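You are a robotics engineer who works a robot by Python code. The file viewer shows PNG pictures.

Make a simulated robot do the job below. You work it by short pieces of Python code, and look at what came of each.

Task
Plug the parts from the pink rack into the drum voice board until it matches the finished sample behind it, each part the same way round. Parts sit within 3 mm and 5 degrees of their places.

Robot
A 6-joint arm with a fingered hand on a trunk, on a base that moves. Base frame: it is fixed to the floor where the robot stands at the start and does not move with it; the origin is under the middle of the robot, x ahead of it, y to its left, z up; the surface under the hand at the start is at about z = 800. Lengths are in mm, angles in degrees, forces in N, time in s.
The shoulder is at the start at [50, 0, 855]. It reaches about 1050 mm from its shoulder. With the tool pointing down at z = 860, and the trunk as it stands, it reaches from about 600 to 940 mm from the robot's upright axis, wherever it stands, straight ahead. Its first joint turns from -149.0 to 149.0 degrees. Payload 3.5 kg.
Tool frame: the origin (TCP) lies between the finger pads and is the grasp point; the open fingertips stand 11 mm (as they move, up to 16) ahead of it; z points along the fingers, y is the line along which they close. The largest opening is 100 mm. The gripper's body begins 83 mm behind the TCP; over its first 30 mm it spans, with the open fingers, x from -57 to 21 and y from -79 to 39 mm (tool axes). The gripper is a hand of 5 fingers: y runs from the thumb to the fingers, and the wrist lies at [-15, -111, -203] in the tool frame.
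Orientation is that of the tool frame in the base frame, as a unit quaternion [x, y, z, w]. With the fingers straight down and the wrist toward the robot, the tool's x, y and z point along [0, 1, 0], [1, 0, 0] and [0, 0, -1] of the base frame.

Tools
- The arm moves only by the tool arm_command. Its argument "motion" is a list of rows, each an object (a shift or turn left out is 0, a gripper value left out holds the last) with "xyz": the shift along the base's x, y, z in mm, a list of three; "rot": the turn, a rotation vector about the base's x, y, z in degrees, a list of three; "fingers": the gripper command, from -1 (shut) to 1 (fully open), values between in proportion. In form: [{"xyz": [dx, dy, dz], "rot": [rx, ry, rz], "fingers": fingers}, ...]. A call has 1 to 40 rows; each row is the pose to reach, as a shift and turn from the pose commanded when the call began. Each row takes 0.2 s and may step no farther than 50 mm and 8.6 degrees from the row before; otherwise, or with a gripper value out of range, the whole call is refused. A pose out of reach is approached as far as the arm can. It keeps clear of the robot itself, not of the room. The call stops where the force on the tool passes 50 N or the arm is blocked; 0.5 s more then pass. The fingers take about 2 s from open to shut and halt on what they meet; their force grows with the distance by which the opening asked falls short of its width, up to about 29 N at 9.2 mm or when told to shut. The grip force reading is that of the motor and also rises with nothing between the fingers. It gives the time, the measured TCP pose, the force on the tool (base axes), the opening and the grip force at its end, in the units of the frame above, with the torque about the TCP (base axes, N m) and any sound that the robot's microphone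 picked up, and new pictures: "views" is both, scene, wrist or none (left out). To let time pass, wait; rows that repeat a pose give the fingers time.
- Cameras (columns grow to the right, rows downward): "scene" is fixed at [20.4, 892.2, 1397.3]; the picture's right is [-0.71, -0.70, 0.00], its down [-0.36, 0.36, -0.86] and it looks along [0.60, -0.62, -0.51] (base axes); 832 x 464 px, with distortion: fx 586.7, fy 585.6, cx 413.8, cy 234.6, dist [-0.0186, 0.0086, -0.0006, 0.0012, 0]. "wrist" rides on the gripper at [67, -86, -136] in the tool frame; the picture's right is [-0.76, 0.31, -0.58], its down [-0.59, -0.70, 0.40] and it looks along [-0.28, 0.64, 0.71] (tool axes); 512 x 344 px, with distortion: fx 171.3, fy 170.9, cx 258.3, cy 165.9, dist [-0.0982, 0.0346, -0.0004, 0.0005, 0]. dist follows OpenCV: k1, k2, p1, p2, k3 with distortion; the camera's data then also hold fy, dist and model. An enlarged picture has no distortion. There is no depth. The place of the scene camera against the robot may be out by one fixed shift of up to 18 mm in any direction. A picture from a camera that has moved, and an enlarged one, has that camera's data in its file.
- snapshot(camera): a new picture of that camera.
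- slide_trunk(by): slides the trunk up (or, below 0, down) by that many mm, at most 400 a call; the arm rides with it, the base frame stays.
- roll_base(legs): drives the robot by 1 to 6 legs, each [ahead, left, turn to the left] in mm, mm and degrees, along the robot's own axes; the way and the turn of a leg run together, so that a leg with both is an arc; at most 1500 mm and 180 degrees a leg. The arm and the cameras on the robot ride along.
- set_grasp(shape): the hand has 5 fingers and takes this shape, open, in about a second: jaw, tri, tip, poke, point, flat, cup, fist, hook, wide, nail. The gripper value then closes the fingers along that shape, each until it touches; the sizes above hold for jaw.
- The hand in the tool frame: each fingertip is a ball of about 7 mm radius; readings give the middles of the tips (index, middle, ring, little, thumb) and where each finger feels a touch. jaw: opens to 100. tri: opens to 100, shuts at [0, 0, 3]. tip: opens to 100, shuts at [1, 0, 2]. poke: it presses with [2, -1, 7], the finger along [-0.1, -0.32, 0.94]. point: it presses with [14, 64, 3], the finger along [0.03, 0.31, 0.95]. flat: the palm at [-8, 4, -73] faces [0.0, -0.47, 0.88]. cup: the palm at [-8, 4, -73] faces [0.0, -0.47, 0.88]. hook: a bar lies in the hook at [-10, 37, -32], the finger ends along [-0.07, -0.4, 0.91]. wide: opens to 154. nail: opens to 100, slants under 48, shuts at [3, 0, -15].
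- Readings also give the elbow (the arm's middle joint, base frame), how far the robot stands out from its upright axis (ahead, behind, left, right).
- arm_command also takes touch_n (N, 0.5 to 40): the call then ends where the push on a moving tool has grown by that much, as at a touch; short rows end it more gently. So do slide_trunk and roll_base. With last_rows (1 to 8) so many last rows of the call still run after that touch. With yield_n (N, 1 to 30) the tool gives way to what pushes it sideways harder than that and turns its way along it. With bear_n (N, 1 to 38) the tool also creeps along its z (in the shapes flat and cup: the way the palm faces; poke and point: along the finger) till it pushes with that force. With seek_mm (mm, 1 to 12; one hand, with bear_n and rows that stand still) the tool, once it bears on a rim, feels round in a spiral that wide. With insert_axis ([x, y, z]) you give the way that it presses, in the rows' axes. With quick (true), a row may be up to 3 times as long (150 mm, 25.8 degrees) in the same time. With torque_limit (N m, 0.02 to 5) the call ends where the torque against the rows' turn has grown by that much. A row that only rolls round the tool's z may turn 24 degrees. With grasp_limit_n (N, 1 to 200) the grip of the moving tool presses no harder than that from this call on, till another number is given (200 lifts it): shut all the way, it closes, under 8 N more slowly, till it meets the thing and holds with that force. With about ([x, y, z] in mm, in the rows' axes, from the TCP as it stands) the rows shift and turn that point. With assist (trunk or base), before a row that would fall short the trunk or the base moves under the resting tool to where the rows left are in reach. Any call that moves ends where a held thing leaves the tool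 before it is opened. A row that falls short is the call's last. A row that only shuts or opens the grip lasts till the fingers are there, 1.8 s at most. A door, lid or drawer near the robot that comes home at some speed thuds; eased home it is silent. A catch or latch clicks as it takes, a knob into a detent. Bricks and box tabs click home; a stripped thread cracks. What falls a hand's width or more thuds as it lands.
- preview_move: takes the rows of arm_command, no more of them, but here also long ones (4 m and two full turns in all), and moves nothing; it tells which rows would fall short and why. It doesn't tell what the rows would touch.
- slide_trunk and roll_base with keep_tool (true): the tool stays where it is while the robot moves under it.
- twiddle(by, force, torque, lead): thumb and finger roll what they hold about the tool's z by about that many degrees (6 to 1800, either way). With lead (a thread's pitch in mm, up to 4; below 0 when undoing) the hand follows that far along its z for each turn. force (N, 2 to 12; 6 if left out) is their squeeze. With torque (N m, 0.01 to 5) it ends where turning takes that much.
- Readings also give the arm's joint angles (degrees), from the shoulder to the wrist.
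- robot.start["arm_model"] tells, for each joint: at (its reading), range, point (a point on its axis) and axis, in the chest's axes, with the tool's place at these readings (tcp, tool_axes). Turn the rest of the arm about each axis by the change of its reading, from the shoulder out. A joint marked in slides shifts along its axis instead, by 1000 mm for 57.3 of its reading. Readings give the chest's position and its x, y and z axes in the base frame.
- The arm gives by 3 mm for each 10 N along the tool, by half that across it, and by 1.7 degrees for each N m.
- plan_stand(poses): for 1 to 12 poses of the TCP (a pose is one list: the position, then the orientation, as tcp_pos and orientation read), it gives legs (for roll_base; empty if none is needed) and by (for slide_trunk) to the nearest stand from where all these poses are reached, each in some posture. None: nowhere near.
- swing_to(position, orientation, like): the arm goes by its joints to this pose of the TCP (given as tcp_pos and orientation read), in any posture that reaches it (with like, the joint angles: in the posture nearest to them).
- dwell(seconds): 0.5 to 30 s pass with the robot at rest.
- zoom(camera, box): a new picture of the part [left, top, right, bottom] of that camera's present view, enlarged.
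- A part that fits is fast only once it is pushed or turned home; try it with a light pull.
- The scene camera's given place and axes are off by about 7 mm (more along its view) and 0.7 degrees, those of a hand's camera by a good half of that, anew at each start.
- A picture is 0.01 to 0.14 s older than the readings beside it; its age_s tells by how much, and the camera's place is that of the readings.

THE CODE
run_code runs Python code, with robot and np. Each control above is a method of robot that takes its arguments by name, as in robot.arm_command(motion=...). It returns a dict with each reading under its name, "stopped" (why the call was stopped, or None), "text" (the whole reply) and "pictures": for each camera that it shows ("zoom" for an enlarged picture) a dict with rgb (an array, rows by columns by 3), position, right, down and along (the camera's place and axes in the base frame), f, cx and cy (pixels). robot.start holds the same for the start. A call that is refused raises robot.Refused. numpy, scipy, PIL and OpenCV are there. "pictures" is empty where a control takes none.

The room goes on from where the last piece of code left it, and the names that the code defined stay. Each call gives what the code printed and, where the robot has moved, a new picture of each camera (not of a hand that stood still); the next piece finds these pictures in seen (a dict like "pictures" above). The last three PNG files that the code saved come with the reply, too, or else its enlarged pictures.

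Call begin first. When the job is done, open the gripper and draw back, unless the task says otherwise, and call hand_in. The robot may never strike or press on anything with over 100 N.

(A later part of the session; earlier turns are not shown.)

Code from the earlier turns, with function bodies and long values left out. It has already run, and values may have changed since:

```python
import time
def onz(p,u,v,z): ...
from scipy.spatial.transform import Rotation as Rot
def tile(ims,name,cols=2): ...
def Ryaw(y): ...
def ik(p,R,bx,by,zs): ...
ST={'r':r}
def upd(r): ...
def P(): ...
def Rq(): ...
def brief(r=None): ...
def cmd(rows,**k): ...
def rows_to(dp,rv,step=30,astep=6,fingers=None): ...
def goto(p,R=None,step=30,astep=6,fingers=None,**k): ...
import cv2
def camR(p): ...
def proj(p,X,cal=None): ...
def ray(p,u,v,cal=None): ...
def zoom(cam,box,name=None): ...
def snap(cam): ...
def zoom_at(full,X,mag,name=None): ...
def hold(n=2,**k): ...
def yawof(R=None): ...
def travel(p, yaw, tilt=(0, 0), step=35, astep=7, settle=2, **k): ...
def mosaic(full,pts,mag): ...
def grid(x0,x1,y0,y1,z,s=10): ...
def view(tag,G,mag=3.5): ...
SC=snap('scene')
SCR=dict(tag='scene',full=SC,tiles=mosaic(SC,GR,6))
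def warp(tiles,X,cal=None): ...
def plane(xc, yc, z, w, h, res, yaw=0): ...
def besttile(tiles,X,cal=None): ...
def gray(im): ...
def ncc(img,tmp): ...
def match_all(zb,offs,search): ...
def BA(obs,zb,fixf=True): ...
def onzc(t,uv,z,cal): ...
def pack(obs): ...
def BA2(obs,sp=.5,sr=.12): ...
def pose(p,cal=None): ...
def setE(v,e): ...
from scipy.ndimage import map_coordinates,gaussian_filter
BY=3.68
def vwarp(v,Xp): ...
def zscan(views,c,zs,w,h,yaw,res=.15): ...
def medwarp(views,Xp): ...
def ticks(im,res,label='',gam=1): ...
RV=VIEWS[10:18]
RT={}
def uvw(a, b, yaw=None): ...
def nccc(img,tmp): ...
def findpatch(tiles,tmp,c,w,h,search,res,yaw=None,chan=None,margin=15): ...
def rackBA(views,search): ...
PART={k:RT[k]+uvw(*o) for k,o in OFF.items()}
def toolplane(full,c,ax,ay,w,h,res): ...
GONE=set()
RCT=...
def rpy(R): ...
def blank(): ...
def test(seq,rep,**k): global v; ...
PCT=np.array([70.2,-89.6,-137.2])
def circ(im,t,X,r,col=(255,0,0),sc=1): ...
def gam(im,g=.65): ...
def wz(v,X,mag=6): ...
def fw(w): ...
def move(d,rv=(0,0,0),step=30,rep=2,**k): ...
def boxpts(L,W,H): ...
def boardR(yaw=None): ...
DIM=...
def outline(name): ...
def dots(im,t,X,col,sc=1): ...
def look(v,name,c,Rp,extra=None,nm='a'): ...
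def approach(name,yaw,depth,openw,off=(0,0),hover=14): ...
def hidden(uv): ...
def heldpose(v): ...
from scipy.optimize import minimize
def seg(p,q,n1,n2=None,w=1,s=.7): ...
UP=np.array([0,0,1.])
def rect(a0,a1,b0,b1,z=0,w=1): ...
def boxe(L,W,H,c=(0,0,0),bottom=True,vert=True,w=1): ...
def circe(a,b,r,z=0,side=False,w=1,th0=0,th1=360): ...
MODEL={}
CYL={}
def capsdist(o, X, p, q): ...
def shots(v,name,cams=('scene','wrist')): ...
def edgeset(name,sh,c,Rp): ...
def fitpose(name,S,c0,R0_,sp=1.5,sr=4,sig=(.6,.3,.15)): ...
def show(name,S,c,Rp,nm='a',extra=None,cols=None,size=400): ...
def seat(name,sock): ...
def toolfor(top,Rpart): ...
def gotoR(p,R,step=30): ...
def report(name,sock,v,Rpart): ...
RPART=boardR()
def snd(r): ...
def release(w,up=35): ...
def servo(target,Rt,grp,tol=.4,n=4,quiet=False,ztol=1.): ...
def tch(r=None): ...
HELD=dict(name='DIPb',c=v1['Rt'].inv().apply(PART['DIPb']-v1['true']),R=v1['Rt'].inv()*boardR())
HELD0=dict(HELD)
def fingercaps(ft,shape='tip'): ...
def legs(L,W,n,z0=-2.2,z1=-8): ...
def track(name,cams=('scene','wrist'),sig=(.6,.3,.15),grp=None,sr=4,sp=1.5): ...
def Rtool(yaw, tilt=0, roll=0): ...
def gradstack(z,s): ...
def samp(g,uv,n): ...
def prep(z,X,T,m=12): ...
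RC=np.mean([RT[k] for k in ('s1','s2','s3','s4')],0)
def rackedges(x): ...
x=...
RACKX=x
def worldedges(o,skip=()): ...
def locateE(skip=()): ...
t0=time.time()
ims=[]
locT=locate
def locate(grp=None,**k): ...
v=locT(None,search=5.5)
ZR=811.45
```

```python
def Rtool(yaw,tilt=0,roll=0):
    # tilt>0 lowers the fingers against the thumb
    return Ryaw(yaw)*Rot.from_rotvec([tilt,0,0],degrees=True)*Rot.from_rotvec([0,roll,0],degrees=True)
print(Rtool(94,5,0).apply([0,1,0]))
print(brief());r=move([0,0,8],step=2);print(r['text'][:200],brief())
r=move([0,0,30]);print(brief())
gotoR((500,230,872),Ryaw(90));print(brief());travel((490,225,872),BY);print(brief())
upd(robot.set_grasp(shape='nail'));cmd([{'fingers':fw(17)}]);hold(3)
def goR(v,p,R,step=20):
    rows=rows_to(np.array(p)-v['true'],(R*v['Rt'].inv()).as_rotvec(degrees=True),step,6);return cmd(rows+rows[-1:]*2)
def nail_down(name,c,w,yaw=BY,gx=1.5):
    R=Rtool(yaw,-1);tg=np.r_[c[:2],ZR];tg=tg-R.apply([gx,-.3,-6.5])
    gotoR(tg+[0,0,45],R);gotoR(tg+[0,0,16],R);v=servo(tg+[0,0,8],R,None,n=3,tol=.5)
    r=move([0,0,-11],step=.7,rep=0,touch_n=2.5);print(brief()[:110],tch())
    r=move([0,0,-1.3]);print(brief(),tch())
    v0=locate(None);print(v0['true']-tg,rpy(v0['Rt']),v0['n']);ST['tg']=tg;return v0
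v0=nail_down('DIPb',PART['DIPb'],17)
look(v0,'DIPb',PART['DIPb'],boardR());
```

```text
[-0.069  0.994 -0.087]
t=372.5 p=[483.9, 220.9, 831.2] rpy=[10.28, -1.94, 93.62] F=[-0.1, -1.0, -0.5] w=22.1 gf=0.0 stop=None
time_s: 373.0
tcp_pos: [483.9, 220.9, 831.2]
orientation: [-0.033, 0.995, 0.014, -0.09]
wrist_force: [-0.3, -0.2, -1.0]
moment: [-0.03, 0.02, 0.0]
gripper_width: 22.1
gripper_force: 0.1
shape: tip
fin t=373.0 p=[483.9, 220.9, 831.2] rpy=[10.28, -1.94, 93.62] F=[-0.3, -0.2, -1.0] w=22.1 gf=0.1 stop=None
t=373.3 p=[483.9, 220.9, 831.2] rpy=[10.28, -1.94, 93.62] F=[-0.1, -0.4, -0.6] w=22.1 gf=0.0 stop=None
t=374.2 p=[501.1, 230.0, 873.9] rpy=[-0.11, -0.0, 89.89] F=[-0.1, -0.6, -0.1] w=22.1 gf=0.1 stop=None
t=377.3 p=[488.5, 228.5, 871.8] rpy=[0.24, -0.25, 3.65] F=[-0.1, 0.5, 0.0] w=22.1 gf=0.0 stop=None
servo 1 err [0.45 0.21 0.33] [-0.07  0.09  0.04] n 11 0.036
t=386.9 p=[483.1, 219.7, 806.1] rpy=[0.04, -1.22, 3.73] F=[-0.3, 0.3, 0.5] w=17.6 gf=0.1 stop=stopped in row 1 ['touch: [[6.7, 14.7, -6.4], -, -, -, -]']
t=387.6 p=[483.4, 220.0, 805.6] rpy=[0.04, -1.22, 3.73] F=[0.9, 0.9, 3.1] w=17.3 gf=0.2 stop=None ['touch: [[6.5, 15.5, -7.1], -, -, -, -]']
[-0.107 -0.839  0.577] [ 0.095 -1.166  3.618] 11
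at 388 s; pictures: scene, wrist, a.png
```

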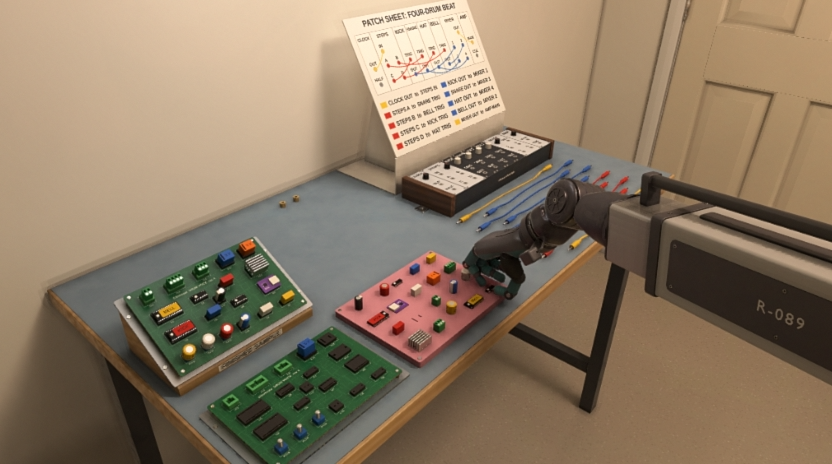

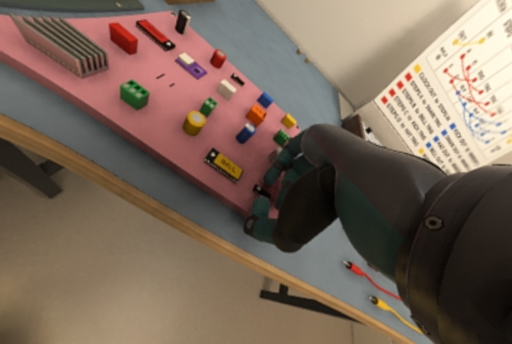

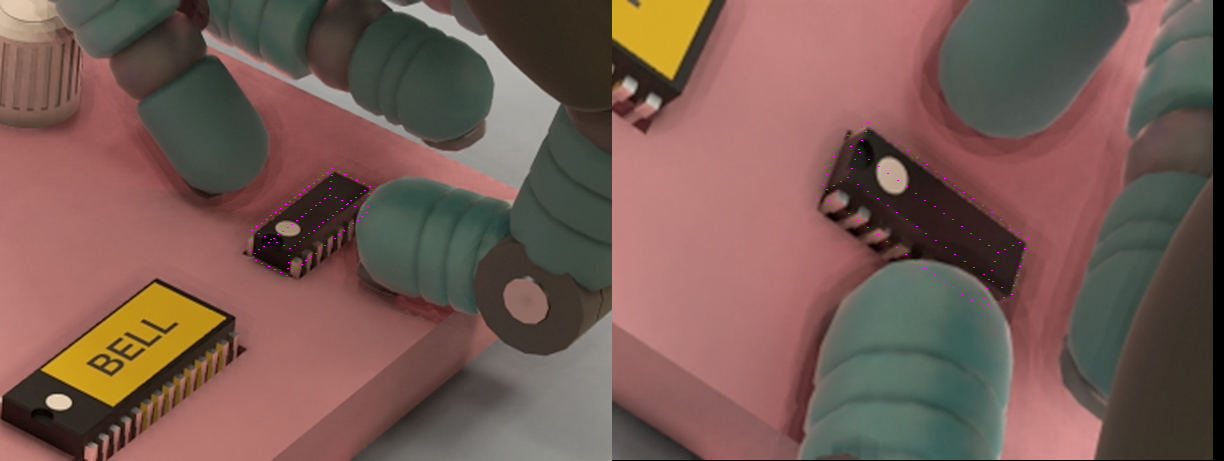

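```python
def cmd(rows,**k):
    r=upd(robot.arm_command(motion=rows,**k))
    for l in r['text'].split('\n'):
        if 'short' in l or 'reach' in l: print('!!',l[:160])
    return r
def hop(dv,w,g=5,lift=8.5,down=4,du=0):
    r=cmd([{'fingers':-1}]*2,grasp_limit_n=g,bear_n=3);print(brief()[:125],tch())
    if r['gripper_force']<g*.7: r=hold(2);print(brief()[:125],tch())
    d=uvw(du,dv)
    r=cmd([{'xyz':[0,0,lift*.4]},{'xyz':[0,0,lift*.8]},{'xyz':[0,0,lift]},{'xyz':[0,0,lift]},{'xyz':(d+[0,0,lift]).tolist()},{'xyz':(d+[0,0,lift]).tolist()},{'xyz':(d+[0,0,lift-down*.5]).tolist()},{'xyz':(d+[0,0,lift-down]).tolist()},{'xyz':(d+[0,0,lift-down]).tolist()}]);print(brief()[:125],tch())
    return r
r=hop(3.8,17)
v=locate(None);print(v['true']-ST['tg'])
look(v,'DIPb',PART['DIPb']+uvw(0,3.8)+[0,0,4],boardR());
```

```text
t=389.5 p=[481.5, 219.3, 805.1] rpy=[0.04, -1.22, 3.56] F=[-0.1, 0.4, 3.5] w=2.1 gf=5.6 stop=None ['touch: [[3.0, 4.7, -11.9], -, -, -, [0.9, -4.2, -10.3]]']
t=391.5 p=[486.4, 217.6, 809.4] rpy=[0.04, -1.22, 3.56] F=[0.7, -1.1, 4.2] w=1.1 gf=4.9 stop=None ['touch: [[1.6, 4.1, -9.7], -, -, -, [0.9, -4.4, -8.6]]']
[ 3.241 -1.38   4.764]
at 392 s; pictures: scene, wrist, a.png
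```

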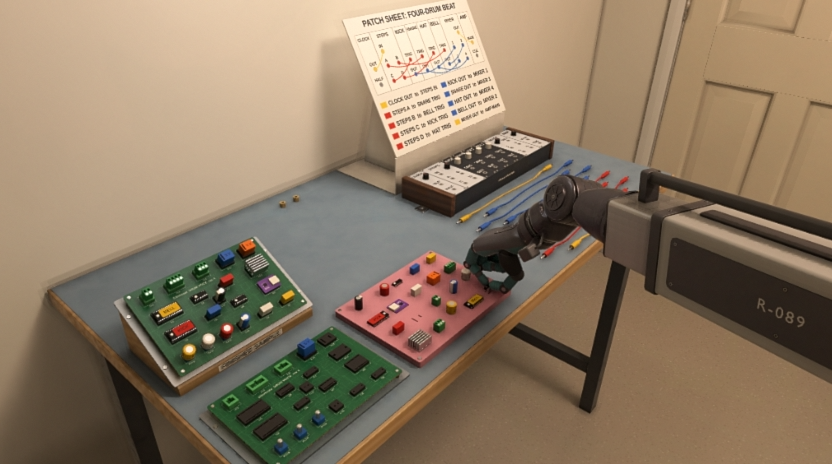

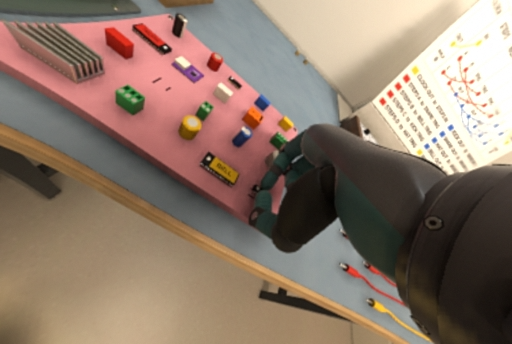

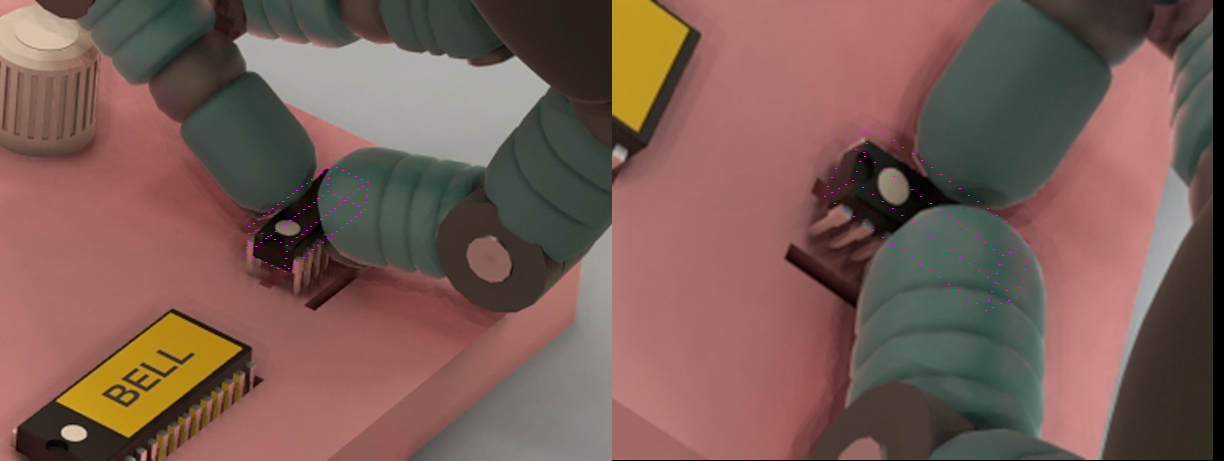

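```python
def unhop(w):
    r=cmd([{'xyz':[0,0,1]}]);r=cmd([{'fingers':fw(w)}]);print(brief()[:125],tch());move([0,0,10],step=4,rep=0);move([0,0,32],rep=0)
    upd(robot.set_grasp(shape='tip'))
def survey(name,c0,R0p=None,poses=None,nm='a',sp=2,sr=4):
    SS=[];I=dict(p=np.zeros(3),R=Rot.identity());big=DIM[name][0]>25
    for d,y in poses or [((35,-35),BY),((50,10),55)]:
        travel((c0[0]+d[0],c0[1]+d[1],858),y);hold(1);v=locate(None);SS.append(dict(z=wz(v,c0-[0,0,2],7 if big else 9),**I))
        if len(SS)==1: SS.append(dict(z=zoom_at(SC,c0,11 if big else 14),**I))
    c,Rp,x,fn=fitpose(name,SS,c0,R0p or boardR(),sp=sp,sr=sr,sig=(.8,.4,.2,.12))
    print(name,'stands at',c,boardR().inv().apply(c-PART[name]),(boardR().inv()*Rp).as_rotvec(degrees=True))
    show(name,SS,c,Rp,nm);return c,Rp
for k in ('DIPa','DIPb'): MODEL[k]=boxe(19.9,6.3,4.,bottom=False)+circe(-6.1,0,1.85,w=3)
unhop(17);cmd([{'fingers':fw(14)}])
c,Rp=survey('DIPb',PART['DIPb']+uvw(0,3.5)+[0,0,3.6])
```

```text
t=393.4 p=[488.0, 218.2, 808.6] rpy=[0.05, -1.06, 3.73] F=[0.6, 0.4, -0.4] w=17.2 gf=0.0 stop=None []
DIPb stands at [486.407 217.82  819.446] [0.394 4.026 3.166] [-2.353  0.538  4.473]
at 402 s; pictures: scene, wrist, a.png
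```

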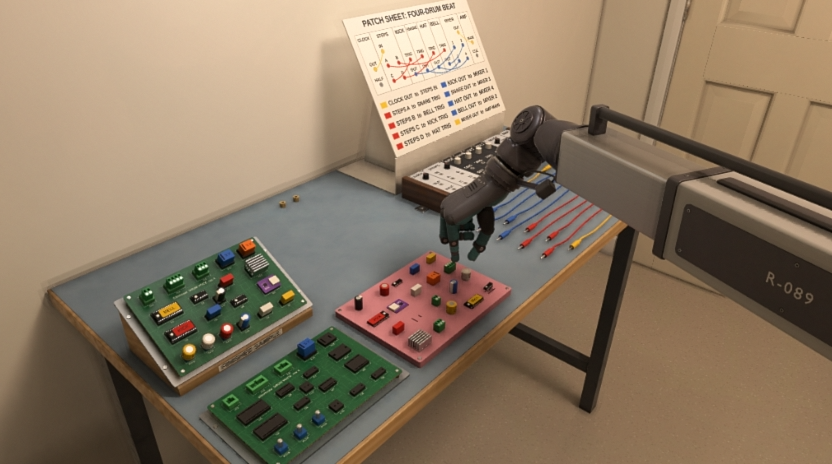

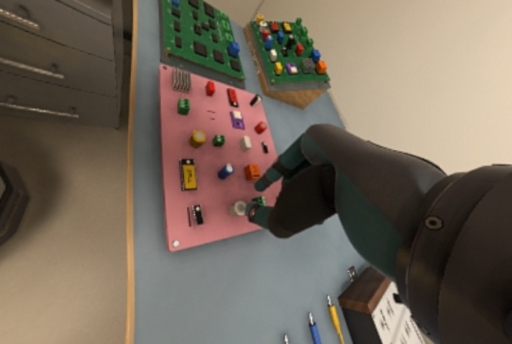

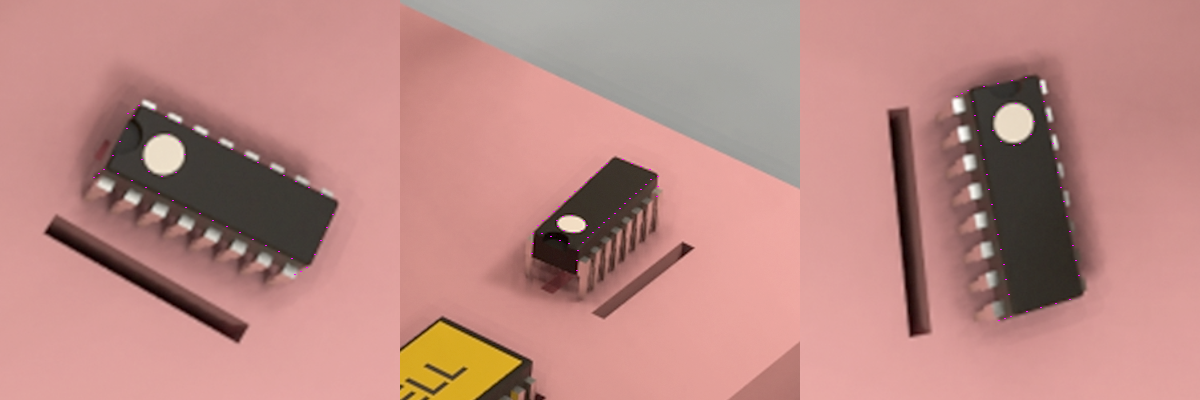

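```python
def pad_down(name,c,pyaw,yaw,w,tilt=2.5,gx=1.):
    R=Rtool(yaw+pyaw,tilt);tg=np.r_[c[:2],ZR+9];tg=tg-R.apply([gx,-.3,3])
    cmd([{'fingers':fw(w)}]);p=P();
    if p[2]<855: move([0,0,858-p[2]],rep=0)
    travel((tg[0],tg[1],858),yaw+pyaw,settle=0);gotoR(tg+[0,0,16],R);v=servo(tg+[0,0,11],R,None,n=3,tol=.45)
    r=move([0,0,-7],step=2,rep=0,touch_n=3)
    if not r['stopped']: r=move([0,0,-7],step=.6,rep=0,touch_n=2.5)
    print(brief()[:125],tch())
    v0=locate(None);print(v0['true']-tg,rpy(v0['Rt']),v0['n']);ST['tg']=tg;return v0
def grab(name,v0,c,Rp,g,sh=(0,0,0)):
    global HELD,HELD0
    HELD=dict(name=name,c=v0['Rt'].inv().apply(c-v0['true']),R=v0['Rt'].inv()*Rp);HELD0=dict(HELD);GONE.add(name)
    r=cmd([{'fingers':-1}]*2,grasp_limit_n=g)
    for i in range(6):
        if r['gripper_force']>g*.8: break
        r=hold(2)
    r=hold(2);print(brief()[:125],tch(),r['fingertips'][0],r['fingertips'][4])
py=4.5;cD=c.copy();RD=boardR(BY+py)
v0=pad_down('DIPb',cD,py,BY,13)
grab('DIPb',v0,cD,RD,5)
ims=[]
for act in [lambda:move([0,0,3],step=1,rep=3),lambda:upd(robot.dwell(seconds=3))]:
    act();v,S=track('DIPb',sr=6,sp=1);ims+=show('DIPb',S,HELD['c'],HELD['R'],None,size=340)
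print(HELD0['c']);tile(ims,'a',4)
```

```text
servo 3 err [ 0.67 -0.44 -0.47] [-0.09  0.17 -0.12] n 11 0.028
t=411.8 p=[485.8, 219.6, 823.1] rpy=[0.09, 2.35, 8.44] F=[0.2, -0.5, 0.5] w=12.7 gf=0.0 stop=stopped in row 9: the force on t ['touch: [-, -, -, -, [4.6, -16.1, 13.3]]']
[-0.733 -0.102  0.86 ] [0.065 2.384 8.306] 11
t=413.8 p=[488.6, 219.5, 823.7] rpy=[0.09, 2.35, 8.44] F=[0.8, -0.7, 2.1] w=1.3 gf=5.5 stop=None ['touch: [[1.4, 4.6, 4.6], -, -, -, [-0.9, -5.0, 4.5]]'] [2.0, 8.2, 1.5] [0.3, -9.9, 4.1]
c [-0.04 -0.32  5.69] r [  8.9 -11.9  -4.8] -142 w 13.3 4.6 [2.2, 6.3, 0.7] [-0.6, -6.2, 2.7] ['touch: [-, -, -, -, [0.9, 0.0, 3.4]]']
c [0.19 0.13 6.38] r [  5.8 -14.  -10.9] -98 w 12.4 4.5 [1.8, 4.0, 0.5] [0.6, -3.2, 1.3] ['touch: [[1.2, 3.2, 5.8], -, -, -, [1.0, 1.1, 5.4]]']
[0.991 0.513 4.832]
at 418 s; pictures: scene, wrist, a.png
```

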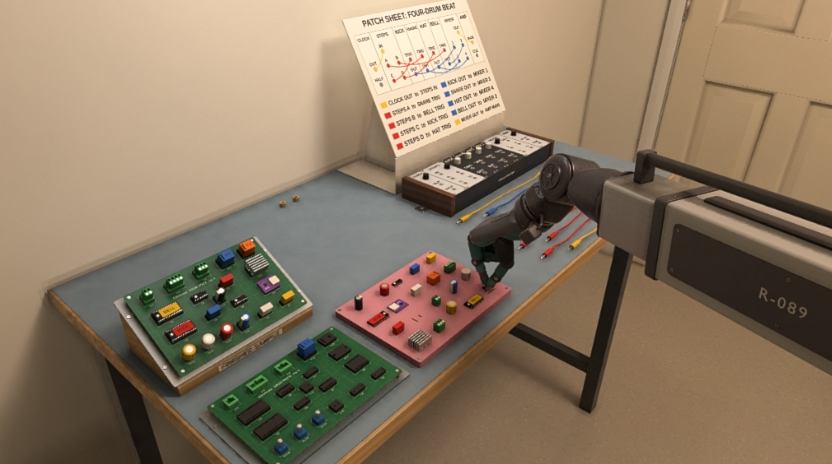

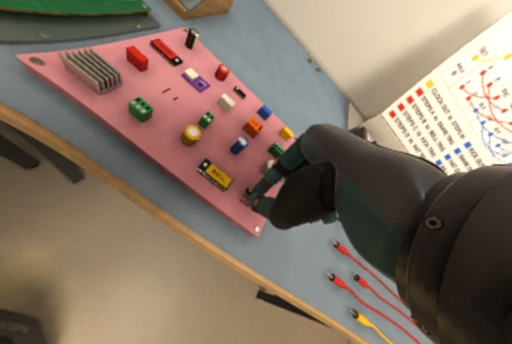

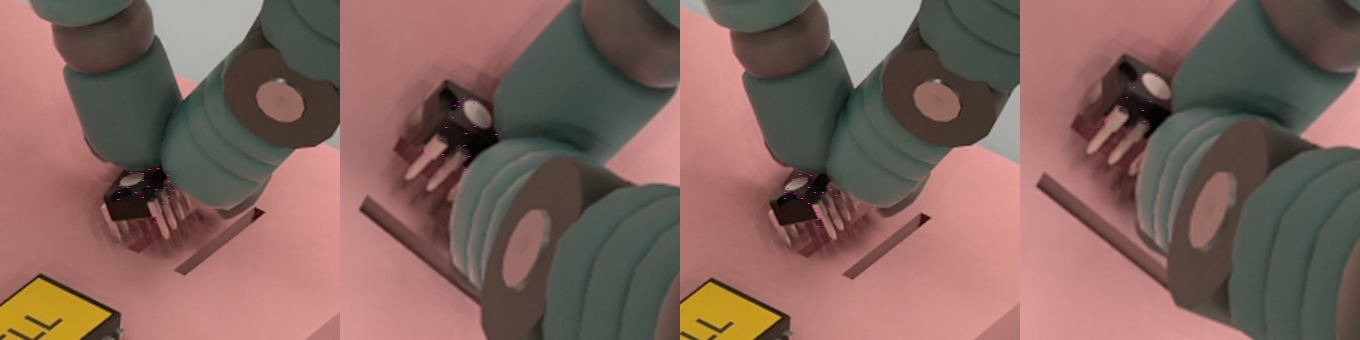

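```python
r=move([0,0,-1.5],step=.5);print(brief()[:125],tch())
ims=[]
for w in (3,7,13):
    r=cmd([{'fingers':fw(w)}]);r=hold(3);print(brief()[:125],tch(),r['fingertips'][0],r['fingertips'][4])
    ims.append(zoom_at(SC,cD,14)['rgb'][60:400,240:600])
move([0,0,10],step=3,rep=0);move([0,0,25],rep=0)
ims.append(zoom_at(SC,cD,14)['rgb'][60:400,240:600]);tile(ims,'b',4)
c,Rp=survey('DIPb',cD,RD)
```

```text
t=419.5 p=[487.6, 220.1, 828.1] rpy=[-0.01, 2.11, 8.28] F=[-0.2, 1.2, 7.0] w=12.4 gf=5.1 stop=None ['touch: [[1.0, 5.2, 6.8], -, -, -, [0.8, 1.0, 5.1]]']
t=422.1 p=[487.7, 220.0, 828.0] rpy=[0.08, 2.19, 8.19] F=[-1.2, 0.1, 0.0] w=3.3 gf=0.0 stop=None [] [0.9, 8.9, 2.0] [0.5, -10.1, 2.3]
t=423.4 p=[487.8, 220.0, 828.0] rpy=[0.08, 2.19, 8.19] F=[0.5, 0.3, -0.2] w=6.2 gf=0.0 stop=None [] [2.5, 11.6, 2.9] [0.7, -10.8, 3.3]
t=424.7 p=[487.8, 220.0, 828.0] rpy=[0.08, 2.19, 8.19] F=[0.1, -0.2, -1.4] w=11.8 gf=0.0 stop=None [] [1.8, 14.1, 2.5] [0.0, -14.8, 3.0]
DIPb stands at [486.334 218.332 819.477] [-0.121  3.985  3.198] [-1.24   0.512 12.641]
at 430 s; pictures: scene, wrist, b.png, a.png
```

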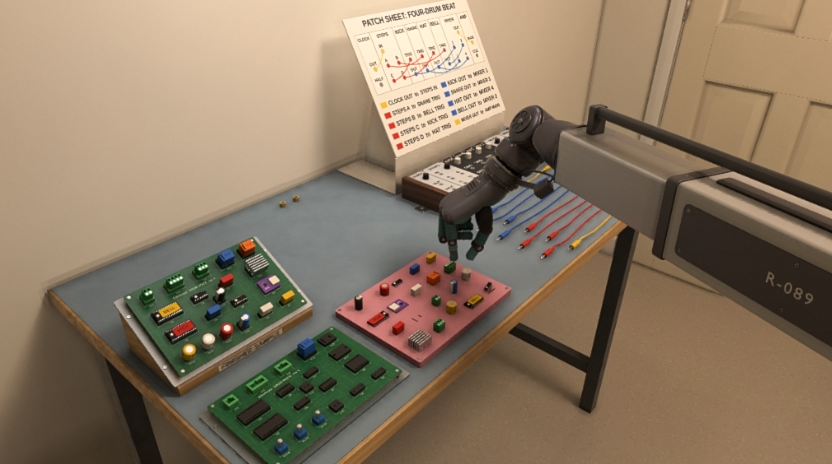

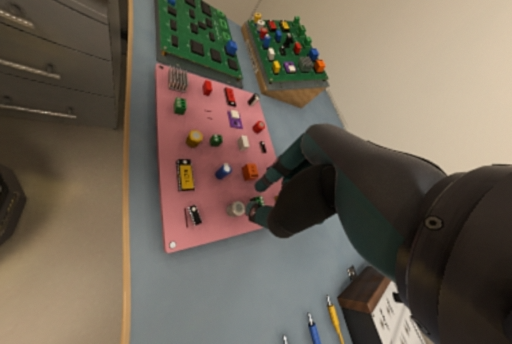

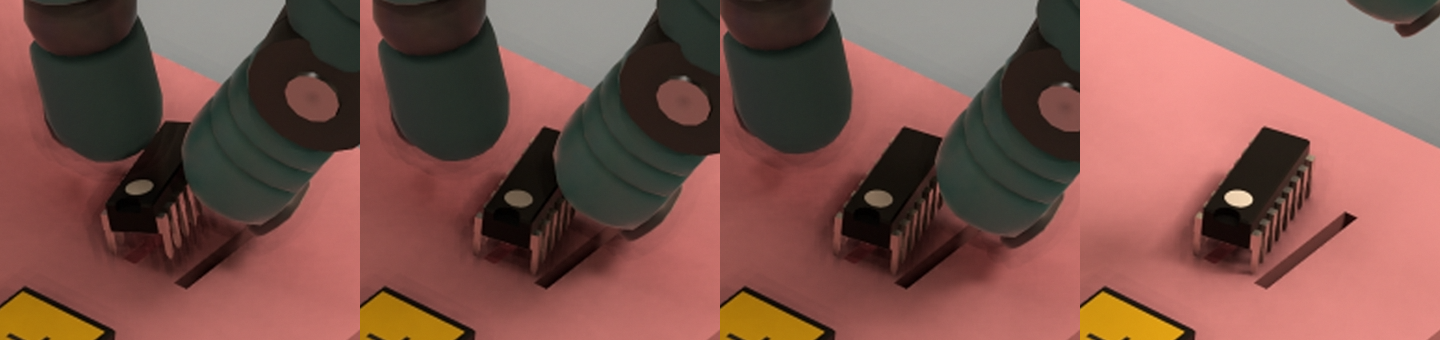

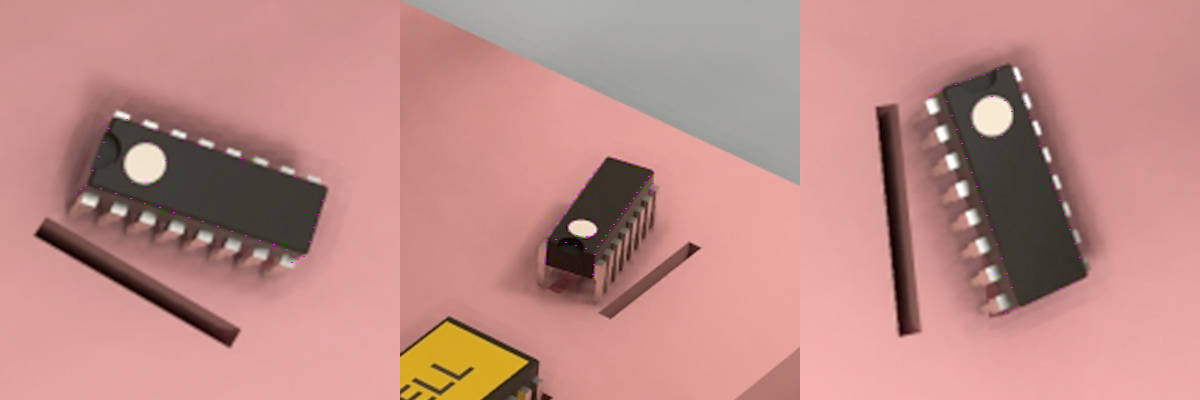

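```python
r=upd(robot.slide_trunk(by=90));print(brief(),r['chest position'])
py=12.6;cD=c.copy();RD=boardR(BY+py)
travel((500,230,870),60)
v0=pad_down('DIPb',cD,py,90+BY,25,tilt=1,gx=.5);print(ST['r']['joint angles'])
i0=look(v0,'DIPb',cD,RD,nm='b')
grab('DIPb',v0,cD,RD,2)
ims=[]
for act in [lambda:move([0,0,2.5],step=1,rep=3),lambda:upd(robot.dwell(seconds=3))]:
    act();v,S=track('DIPb',sr=6,sp=1);ims+=show('DIPb',S,HELD['c'],HELD['R'],None,size=340)
print(HELD0['c']);tile(ims,'a',4)
```

```text
t=431.9 p=[539.8, 229.1, 948.5] rpy=[-0.14, 0.07, 54.62] F=[1.1, -0.4, -0.8] w=11.8 gf=0.0 stop=None [-175.3, 384.0, 1190.6]
servo 3 err [-0.03 -0.43  0.72] [0.02 0.29 0.22] n 315 0
t=443.1 p=[487.4, 222.7, 825.1] rpy=[-0.18, 1.18, 106.1] F=[0.5, -0.3, 0.8] w=22.8 gf=0.1 stop=stopped in row 9: the force on ['touch: [-, -, -, -, [3.0, -22.5, 12.2]]']
[0.441 0.082 0.568] [ -0.287   1.135 105.98 ] 328
[22.4, 77.1, 0.0, 14.0, 28.1, -99.5, -128.6]
t=445.0 p=[487.3, 222.7, 825.2] rpy=[-0.18, 1.18, 106.1] F=[-0.3, 0.3, 0.4] w=23.6 gf=2.2 stop=None ['touch: [[1.0, 10.0, 2.3], -, -, -, [0.4, -11.3, 5.8]]'] [1.6, 16.6, 3.2] [0.0, -15.9, 2.8]
c [0.9  0.64 4.73] r [-3.7  2.  -1. ] -211 w 23.8 1.8 [1.6, 16.6, 3.2] [0.0, -15.9, 2.8] ['touch: [[0.9, 10.0, 2.7], -, -, -, [-0.2, -9.6, 5.0]]']
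c [0.96 0.57 4.73] r [-5.4  1.5 -1.1] -216 w 23.8 1.8 [1.6, 16.6, 3.2] [0.0, -15.9, 2.8] ['touch: [[1.0, 10.6, 3.4], -, -, -, [0.4, -10.1, 4.9]]']
[ 0.967 -0.223  4.535]
at 449 s; pictures: scene, wrist, b.png, a.png
```

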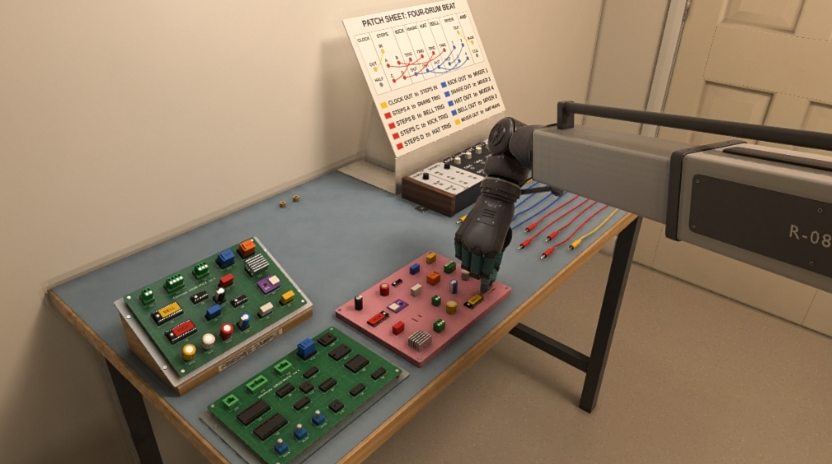

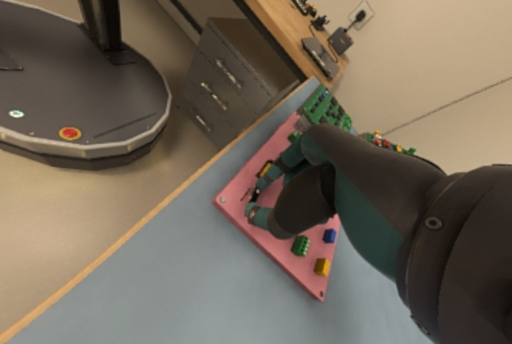

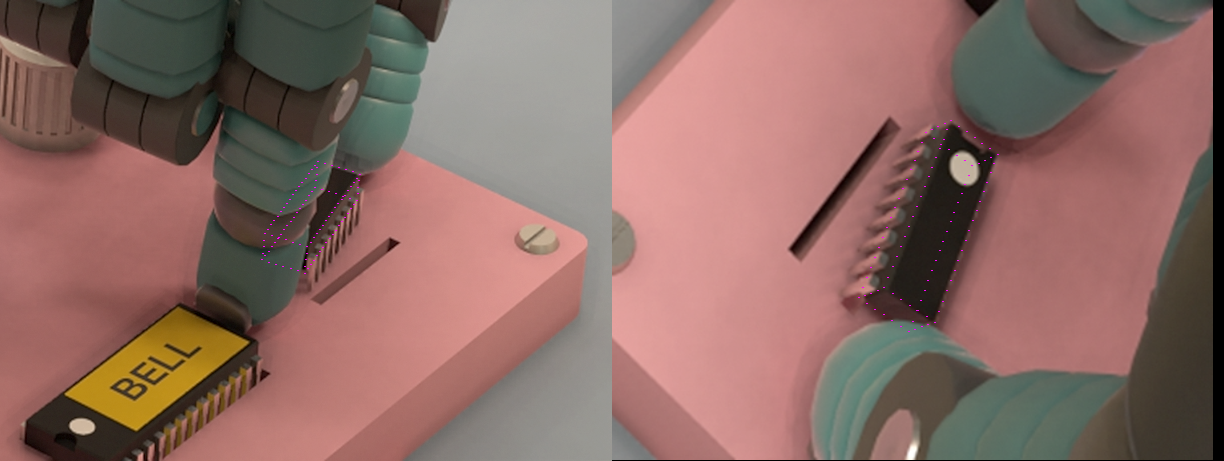

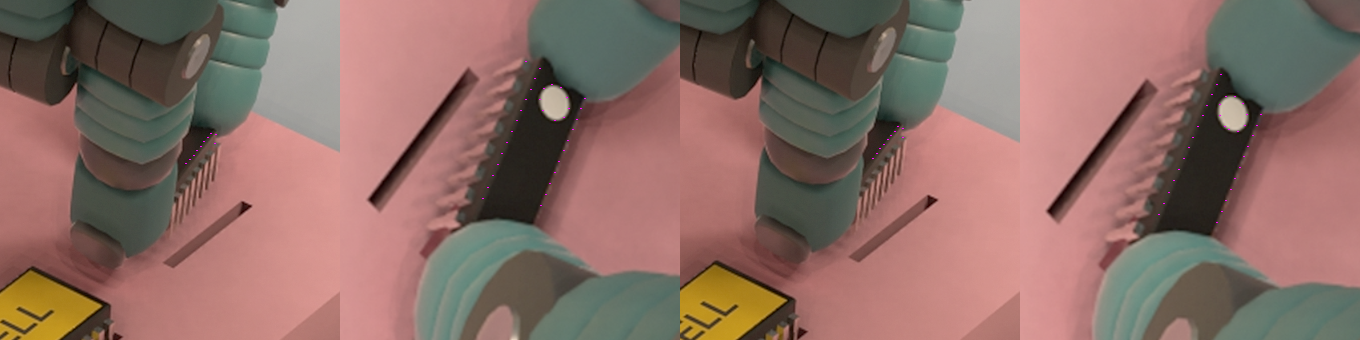

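```python
PINS={}
for k,n,b,zl in (('DIPa',8,3.85,-8),('DIPb',8,3.85,-8),('BELL',14,7.65,-8.1),('KICK',14,7.65,-8.1)):
    PINS[k]=np.array([(a,s*b,zl) for s in (-1,1) for a in (np.arange(n)-(n-1)/2)*2.54])
def show(name,S,c,Rp,nm='a',extra=None,cols=None,size=400):
    ims=[]
    for sh in S:
        z=sh['z'];sc=1 if z['cam']=='scene' else 1.33;im=cv2.resize(gam(z['rgb'],.7),None,fx=sc,fy=sc)
        W=lambda X:sh['p']+sh['R'].apply(c+Rp.apply(X))
        dots(im,z,W(edgeset(name,sh,c,Rp)[::2,:3]),(255,0,255),sc)
        if name in PINS:
            for d in (0,.12): dots(im,z,W(PINS[name]+[0,0,d]),(0,255,255),sc)
        if extra is not None: dots(im,z,extra,(255,255,0),sc)
        h,w=im.shape[:2];ims.append(im[max(0,(h-size)//2):(h+size)//2,(w-size)//2:(w+size)//2])
    if nm: tile(ims,nm,cols or len(ims))
    return ims
def inspect(name,yaws=(45,),at=(530,565,862),sr=5,sp=1.5,size=400):
    S=[]
    for y in yaws:
        travel(at,y,step=25,astep=6);hold(1);v=locate('board');S+=shots(v,name);print(ST['r']['gripper_force'],tch())
    c,Rp,x,fn=fitpose(name,S,HELD['c'],HELD['R'],sr=sr,sp=sp,sig=(.7,.35,.15));HELD['c']=c;HELD['R']=Rp
    print('held c',c.round(2),'(was',HELD0['c'].round(2),') r',(HELD0['R'].inv()*Rp).as_rotvec(degrees=True).round(1),round(fn))
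    show(name,S,c,Rp,size=size);ST['v']=v;return S
move([0,0,36],step=8,rep=0)
S=inspect('DIPb',(75,35))
```

```text
2.3 ['touch: [[1.1, 10.3, 4.0], -, -, -, [-0.6, -9.9, 4.6]]']
2.6 ['touch: [[0.8, 9.9, 4.1], -, -, -, [0.1, -9.3, 5.1]]']
held c [0.7  0.34 5.08] (was [ 0.97 -0.22  4.54] ) r [-4.8  5.6  1.9] -805
at 457 s; pictures: scene, wrist, a.png
```

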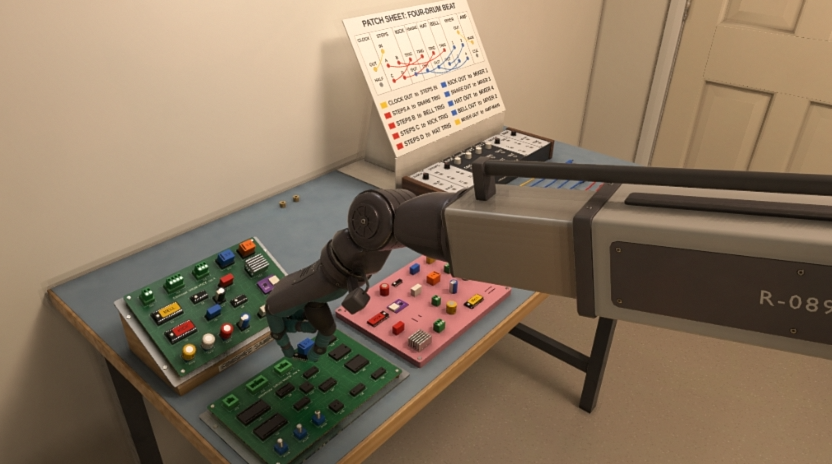

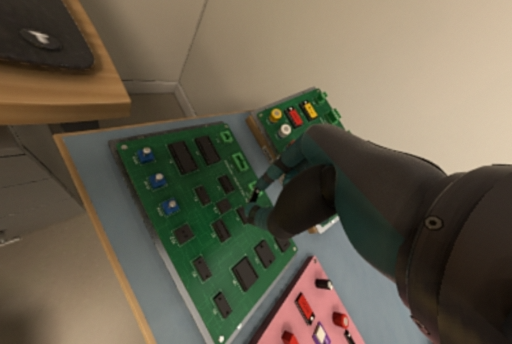

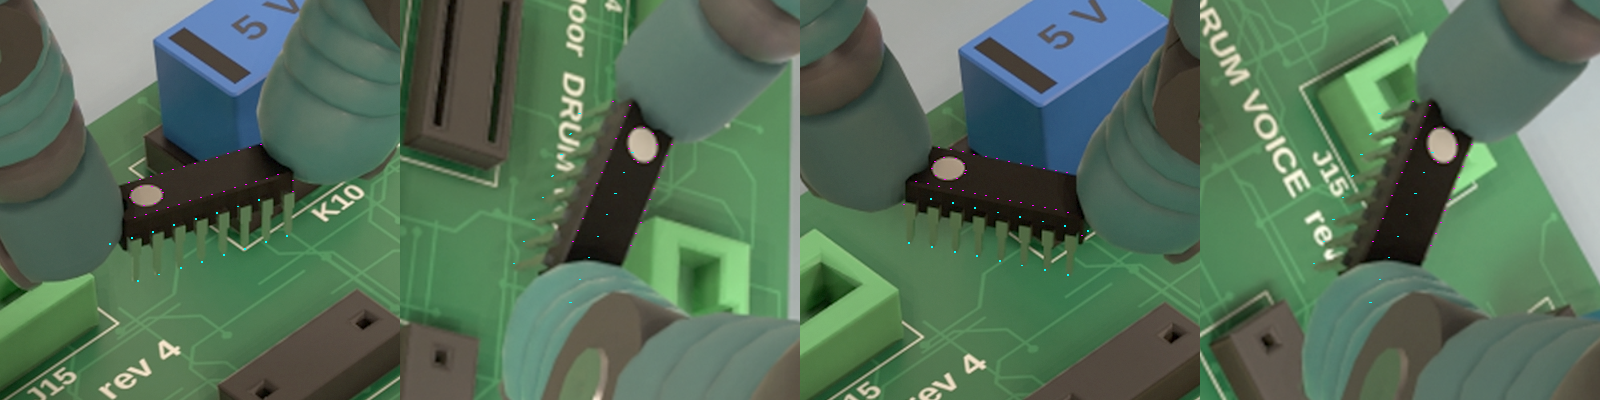

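```python
for k in ('DIPa','DIPb','BELL','KICK'): DIM[k]=DIM[k][:2]+(4.75,)
def servo_avg(p,R,n=4,tol=.3):
    # the arm lands with about 0.4 mm of scatter: average the aim's error over several landings
    cum=np.zeros(3);bs=[]
    for i in range(n+1):
        v=locate('board');e=p-v['true'];rv=(R*v['Rt'].inv()).as_rotvec(degrees=True)
        if v['n']<3 or v['rms']>.12: raise RuntimeError(f"bad fix {v['n']} {v['rms']}")
        if np.hypot(*e[:2])>6 or abs(e[2])>14: raise RuntimeError(f'far {e}')
        if np.linalg.norm(e)>2.5 or np.linalg.norm(rv)>.8: bs=[];d=e
        else:
            bs.append(v['true']-cum);d=p-np.mean(bs,0)-cum
            if (len(bs)>=2 and np.hypot(*d[:2])<.2 and np.hypot(*e[:2])<tol+.2) or (i>=n and np.hypot(*e[:2])<.8): break
        if i==n: break
        rv=rv if np.linalg.norm(rv)>.35 else rv*0
        row={'xyz':d.tolist(),'rot':rv.tolist()};pre=[{'xyz':(d+[0,0,2.5]).tolist(),'rot':rv.tolist()}]*2 if np.linalg.norm(d)<2 else []
        cmd(pre+[row]*3);cum=cum+d
    print('servo',i,'err',e.round(2),'aim err',d.round(2),rv.round(2),'n',v['n']);ST['v']=v;ST['aimerr']=d*[1,1,0];return v
def hover(name,sock,flip,h,above=14):
    global RPART
    RPART=boardR(BY+(180 if flip else 0))
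    if 'knob' in name:
        z=HELD['R'].apply([0,0,1]);Rn=Ryaw(flip);zw=Rn.apply(z);a=np.cross(zw,[0,0,1]);RPART=Rot.from_rotvec(a)*Rn*HELD['R']
    p,R=toolfor(seat(name,sock)+[0,0,h],RPART)
    travel((p[0],p[1],max(864,p[2]+above)),yawof(R),step=25,astep=6,settle=0);gotoR(p+[0,0,above*.6],R,step=12)
    v=locate('board');goR(v,p+[0,0,1],R,step=4);return servo_avg(p,R)
def lower(name,sock,h,tn=2.5,step=.8):
    v=ST['v'];c,Rp=heldpose(v);dz=seat(name,sock)[2]+h-c[2];a=ST.pop('aimerr',np.zeros(3))
    n=int(np.ceil(abs(dz)/step));rows=[{'xyz':(a+[0,0,dz*i/n]).tolist()} for i in range(1,n+1)]
    r=cmd(rows+rows[-1:],touch_n=tn);print('lower',round(dz,2),r['wrist_force'],(r['stopped'] or '')[:20],tch())
def check(name,sock,sig=(.5,.25,.12),size=400,**k):
    v,S=track(name,sig=sig,grp='board',**k);report(name,sock,v,RPART);return show(name,S,HELD['c'],HELD['R'],None,size=size)
v=hover('DIPb','U4',False,5.3)
ims=check('DIPb','U4',sp=.5,sr=2)
tile(ims,'a')
```

```text
servo 1 err [-0.3  -0.24 -0.42] aim err [-0.15 -0.12 -0.21] [ 0.02 -0.17  0.02] n 11
c [0.81 0.25 5.21] r [-6.9  6.4  1.6] -420 w 23.9 2.2 [1.6, 16.6, 3.2] [0.0, -15.9, 2.8] ['touch: [[1.1, 10.2, 3.4], -, -, -, [0.1, -9.6, 4.9]]']
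top off [-0.12  0.2   5.6 ] pins off [-0.23 -0.1 ] rot [-2.3  0.8 -0.3] F [-0.9, 0.2, -0.5] w 23.9 None
at 463 s; pictures: scene, wrist, a.png
```

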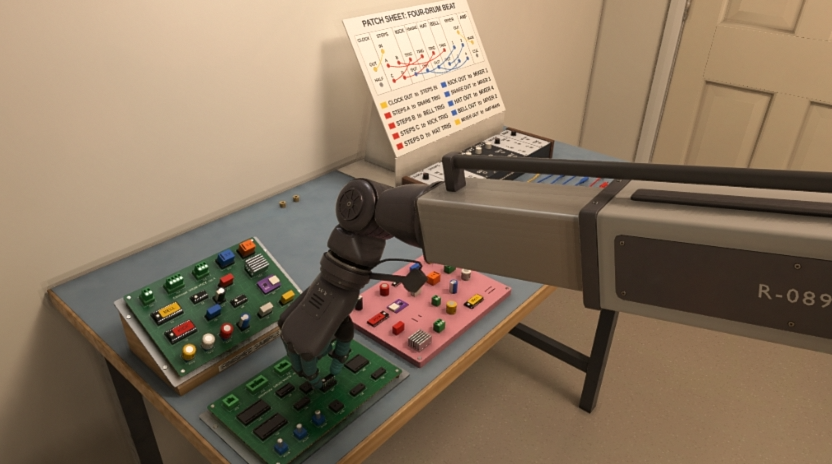

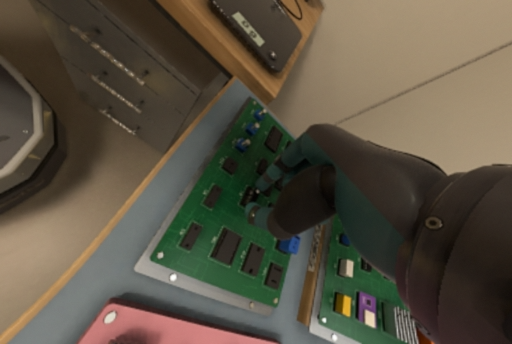

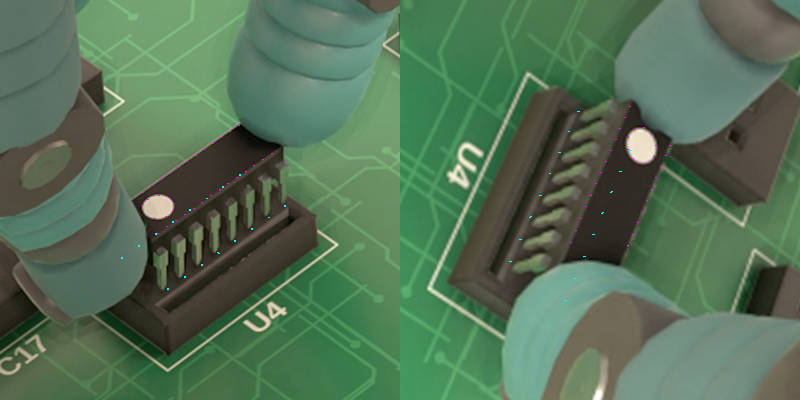

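```python
lower('DIPb','U4',1.5);ims=check('DIPb','U4',sp=1,sr=3)
c,_=heldpose(ST['v'])
if c[2]-seat('DIPb','U4')[2]<2.4:
    lower('DIPb','U4',-1.2,tn=4);ims+=check('DIPb','U4',sp=1,sr=3)
tile(ims,'a',4)
```

```text
lower -4.1 [-0.8, 0.4, 0.3]  ['touch: [[0.8, 9.6, 3.8], -, -, -, [-0.5, -10.5, 6.2]]']
c [0.85 0.37 5.16] r [-10.9   7.3   2.3] -399 w 23.9 1.8 [1.6, 16.6, 3.2] [0.0, -15.9, 2.8] ['touch: [[0.8, 9.6, 3.8], -, -, -, [-0.5, -10.5, 6.2]]']
top off [0.18 0.28 1.16] pins off [-0.05 -0.57] rot [-6.3  1.7  0.2] F [-0.8, 0.4, 0.3] w 23.9 None
lower -2.36 [0.1, 0.3, 2.7]  ['touch: [[1.3, 12.5, 6.0], -, -, -, [-0.6, -10.3, 5.7]]']
c [0.72 0.51 4.55] r [-11.5   6.    1.7] -388 w 23.9 2.3 [1.6, 16.6, 3.2] [0.0, -15.9, 2.8] ['touch: [[1.3, 12.5, 6.0], -, -, -, [-0.6, -10.3, 5.7]]']
top off [ 0.14 -0.06  0.02] pins off [ 0.07 -0.99] rot [-6.9  0.5 -0.4] F [0.1, 0.3, 2.7] w 23.9 None
at 465 s; pictures: scene, wrist, a.png
```

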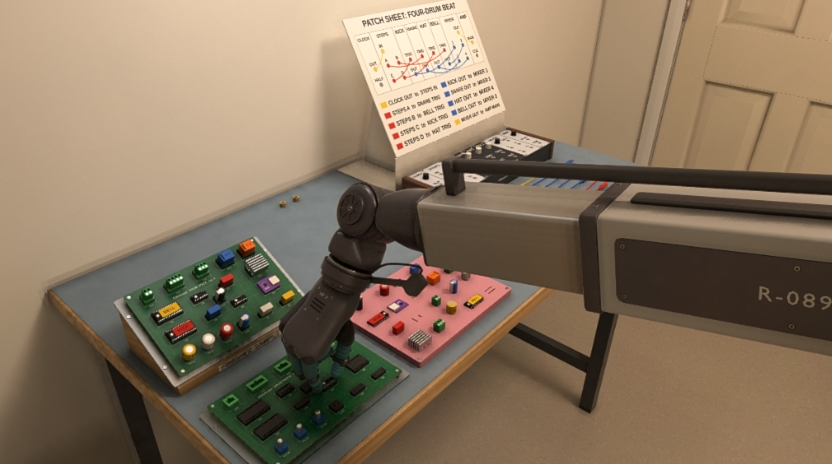

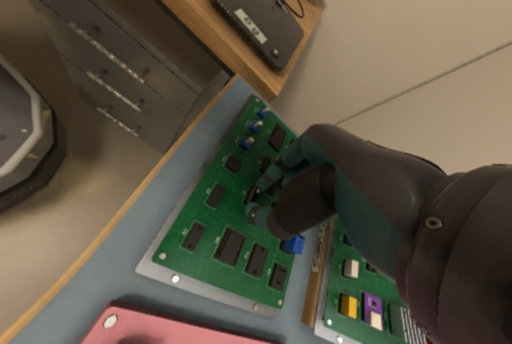

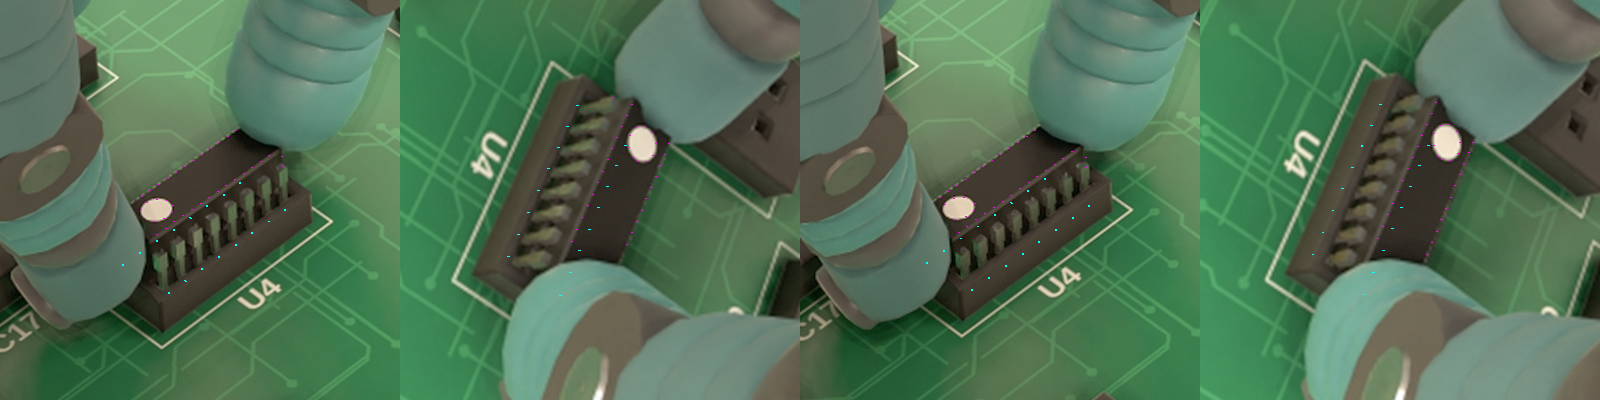

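```python
def release(w,up=35):
    r=cmd([{'fingers':fw(w)}]);hold(2);print('open',ST['r']['wrist_force'],ST['r']['gripper_width'],tch(r),tch())
    r=move([0,0,10],step=3,rep=0,touch_n=5)
    if r['stopped']: raise RuntimeError(r['stopped'])
    move([0,0,up-10],rep=0)
move([0,0,1.2]);release(23,38)
r=upd(robot.set_grasp(shape='poke'));print(r['fingertips'],r['gripper_width'])
def poke(top,yaw,F=9,off=(4.5,2.,7),look_=None):
    R=Ryaw(yaw);p=np.array(top)-R.apply(off)
    travel((p[0],p[1],max(866,p[2]+20)),yaw,settle=0);gotoR(p+[0,0,10],R);v=servo(p+[0,0,6],R,'board',n=2,tol=.7,quiet=True)
    r=move([0,0,-10],step=.8,rep=0,touch_n=2.5);print('touch',r['wrist_force'],tch());heard=[t for t in tch() if 'heard' in t]
    for i in range(8):
        r=move([0,0,-1.3],step=2,rep=2);heard+=[t for t in tch() if 'heard' in t];f=r.get('mean force',r['wrist_force'])
        if f[2]>F or (heard and f[2]>5.5): break
    v=locate('board');print('pressed',f,tch(),heard,'dz',round(v['true'][2]-p[2],2))
    im=zoom_at(SC,top,10)['rgb'][30:430,216:616]
    move([0,0,6],step=2,rep=0);move([0,0,30],rep=0);return heard,im
h,im=poke(seat('DIPb','U4'),90+BY)
tile([gam(im,.75),gam(zoom_at(SC,seat('DIPb','U4'),10)['rgb'][30:430,216:616],.75)],'a')
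```

```text
open [-0.7, 0.1, 0.2] 20.6 ['touch: [[0.6, 11.4, 5.8], -, -, -, [0.2, -10.2, 6.4]]'] ['touch: [[-0.3, 11.0, 4.8], -, -, -, [0.1, -8.0, 6.2]]']
[[2.6, 4.7, 1.5], [-9.0, -10.0, -29.1], [-24.3, -13.9, -36.8], [-36.7, -13.2, -41.0], [11.1, 1.3, -35.8]] 0.4
touch [0.6, 1.1, 0.7] ['touch: [[4.6, 6.3, 7.8], -, -, -, -]', 'heard: snap']
pressed [2.07, 2.26, 7.51] ['touch: [[4.6, 5.5, 7.3], -, -, -, -]'] ['heard: snap'] dz 2.18
at 478 s; pictures: scene, wrist, a.png
```

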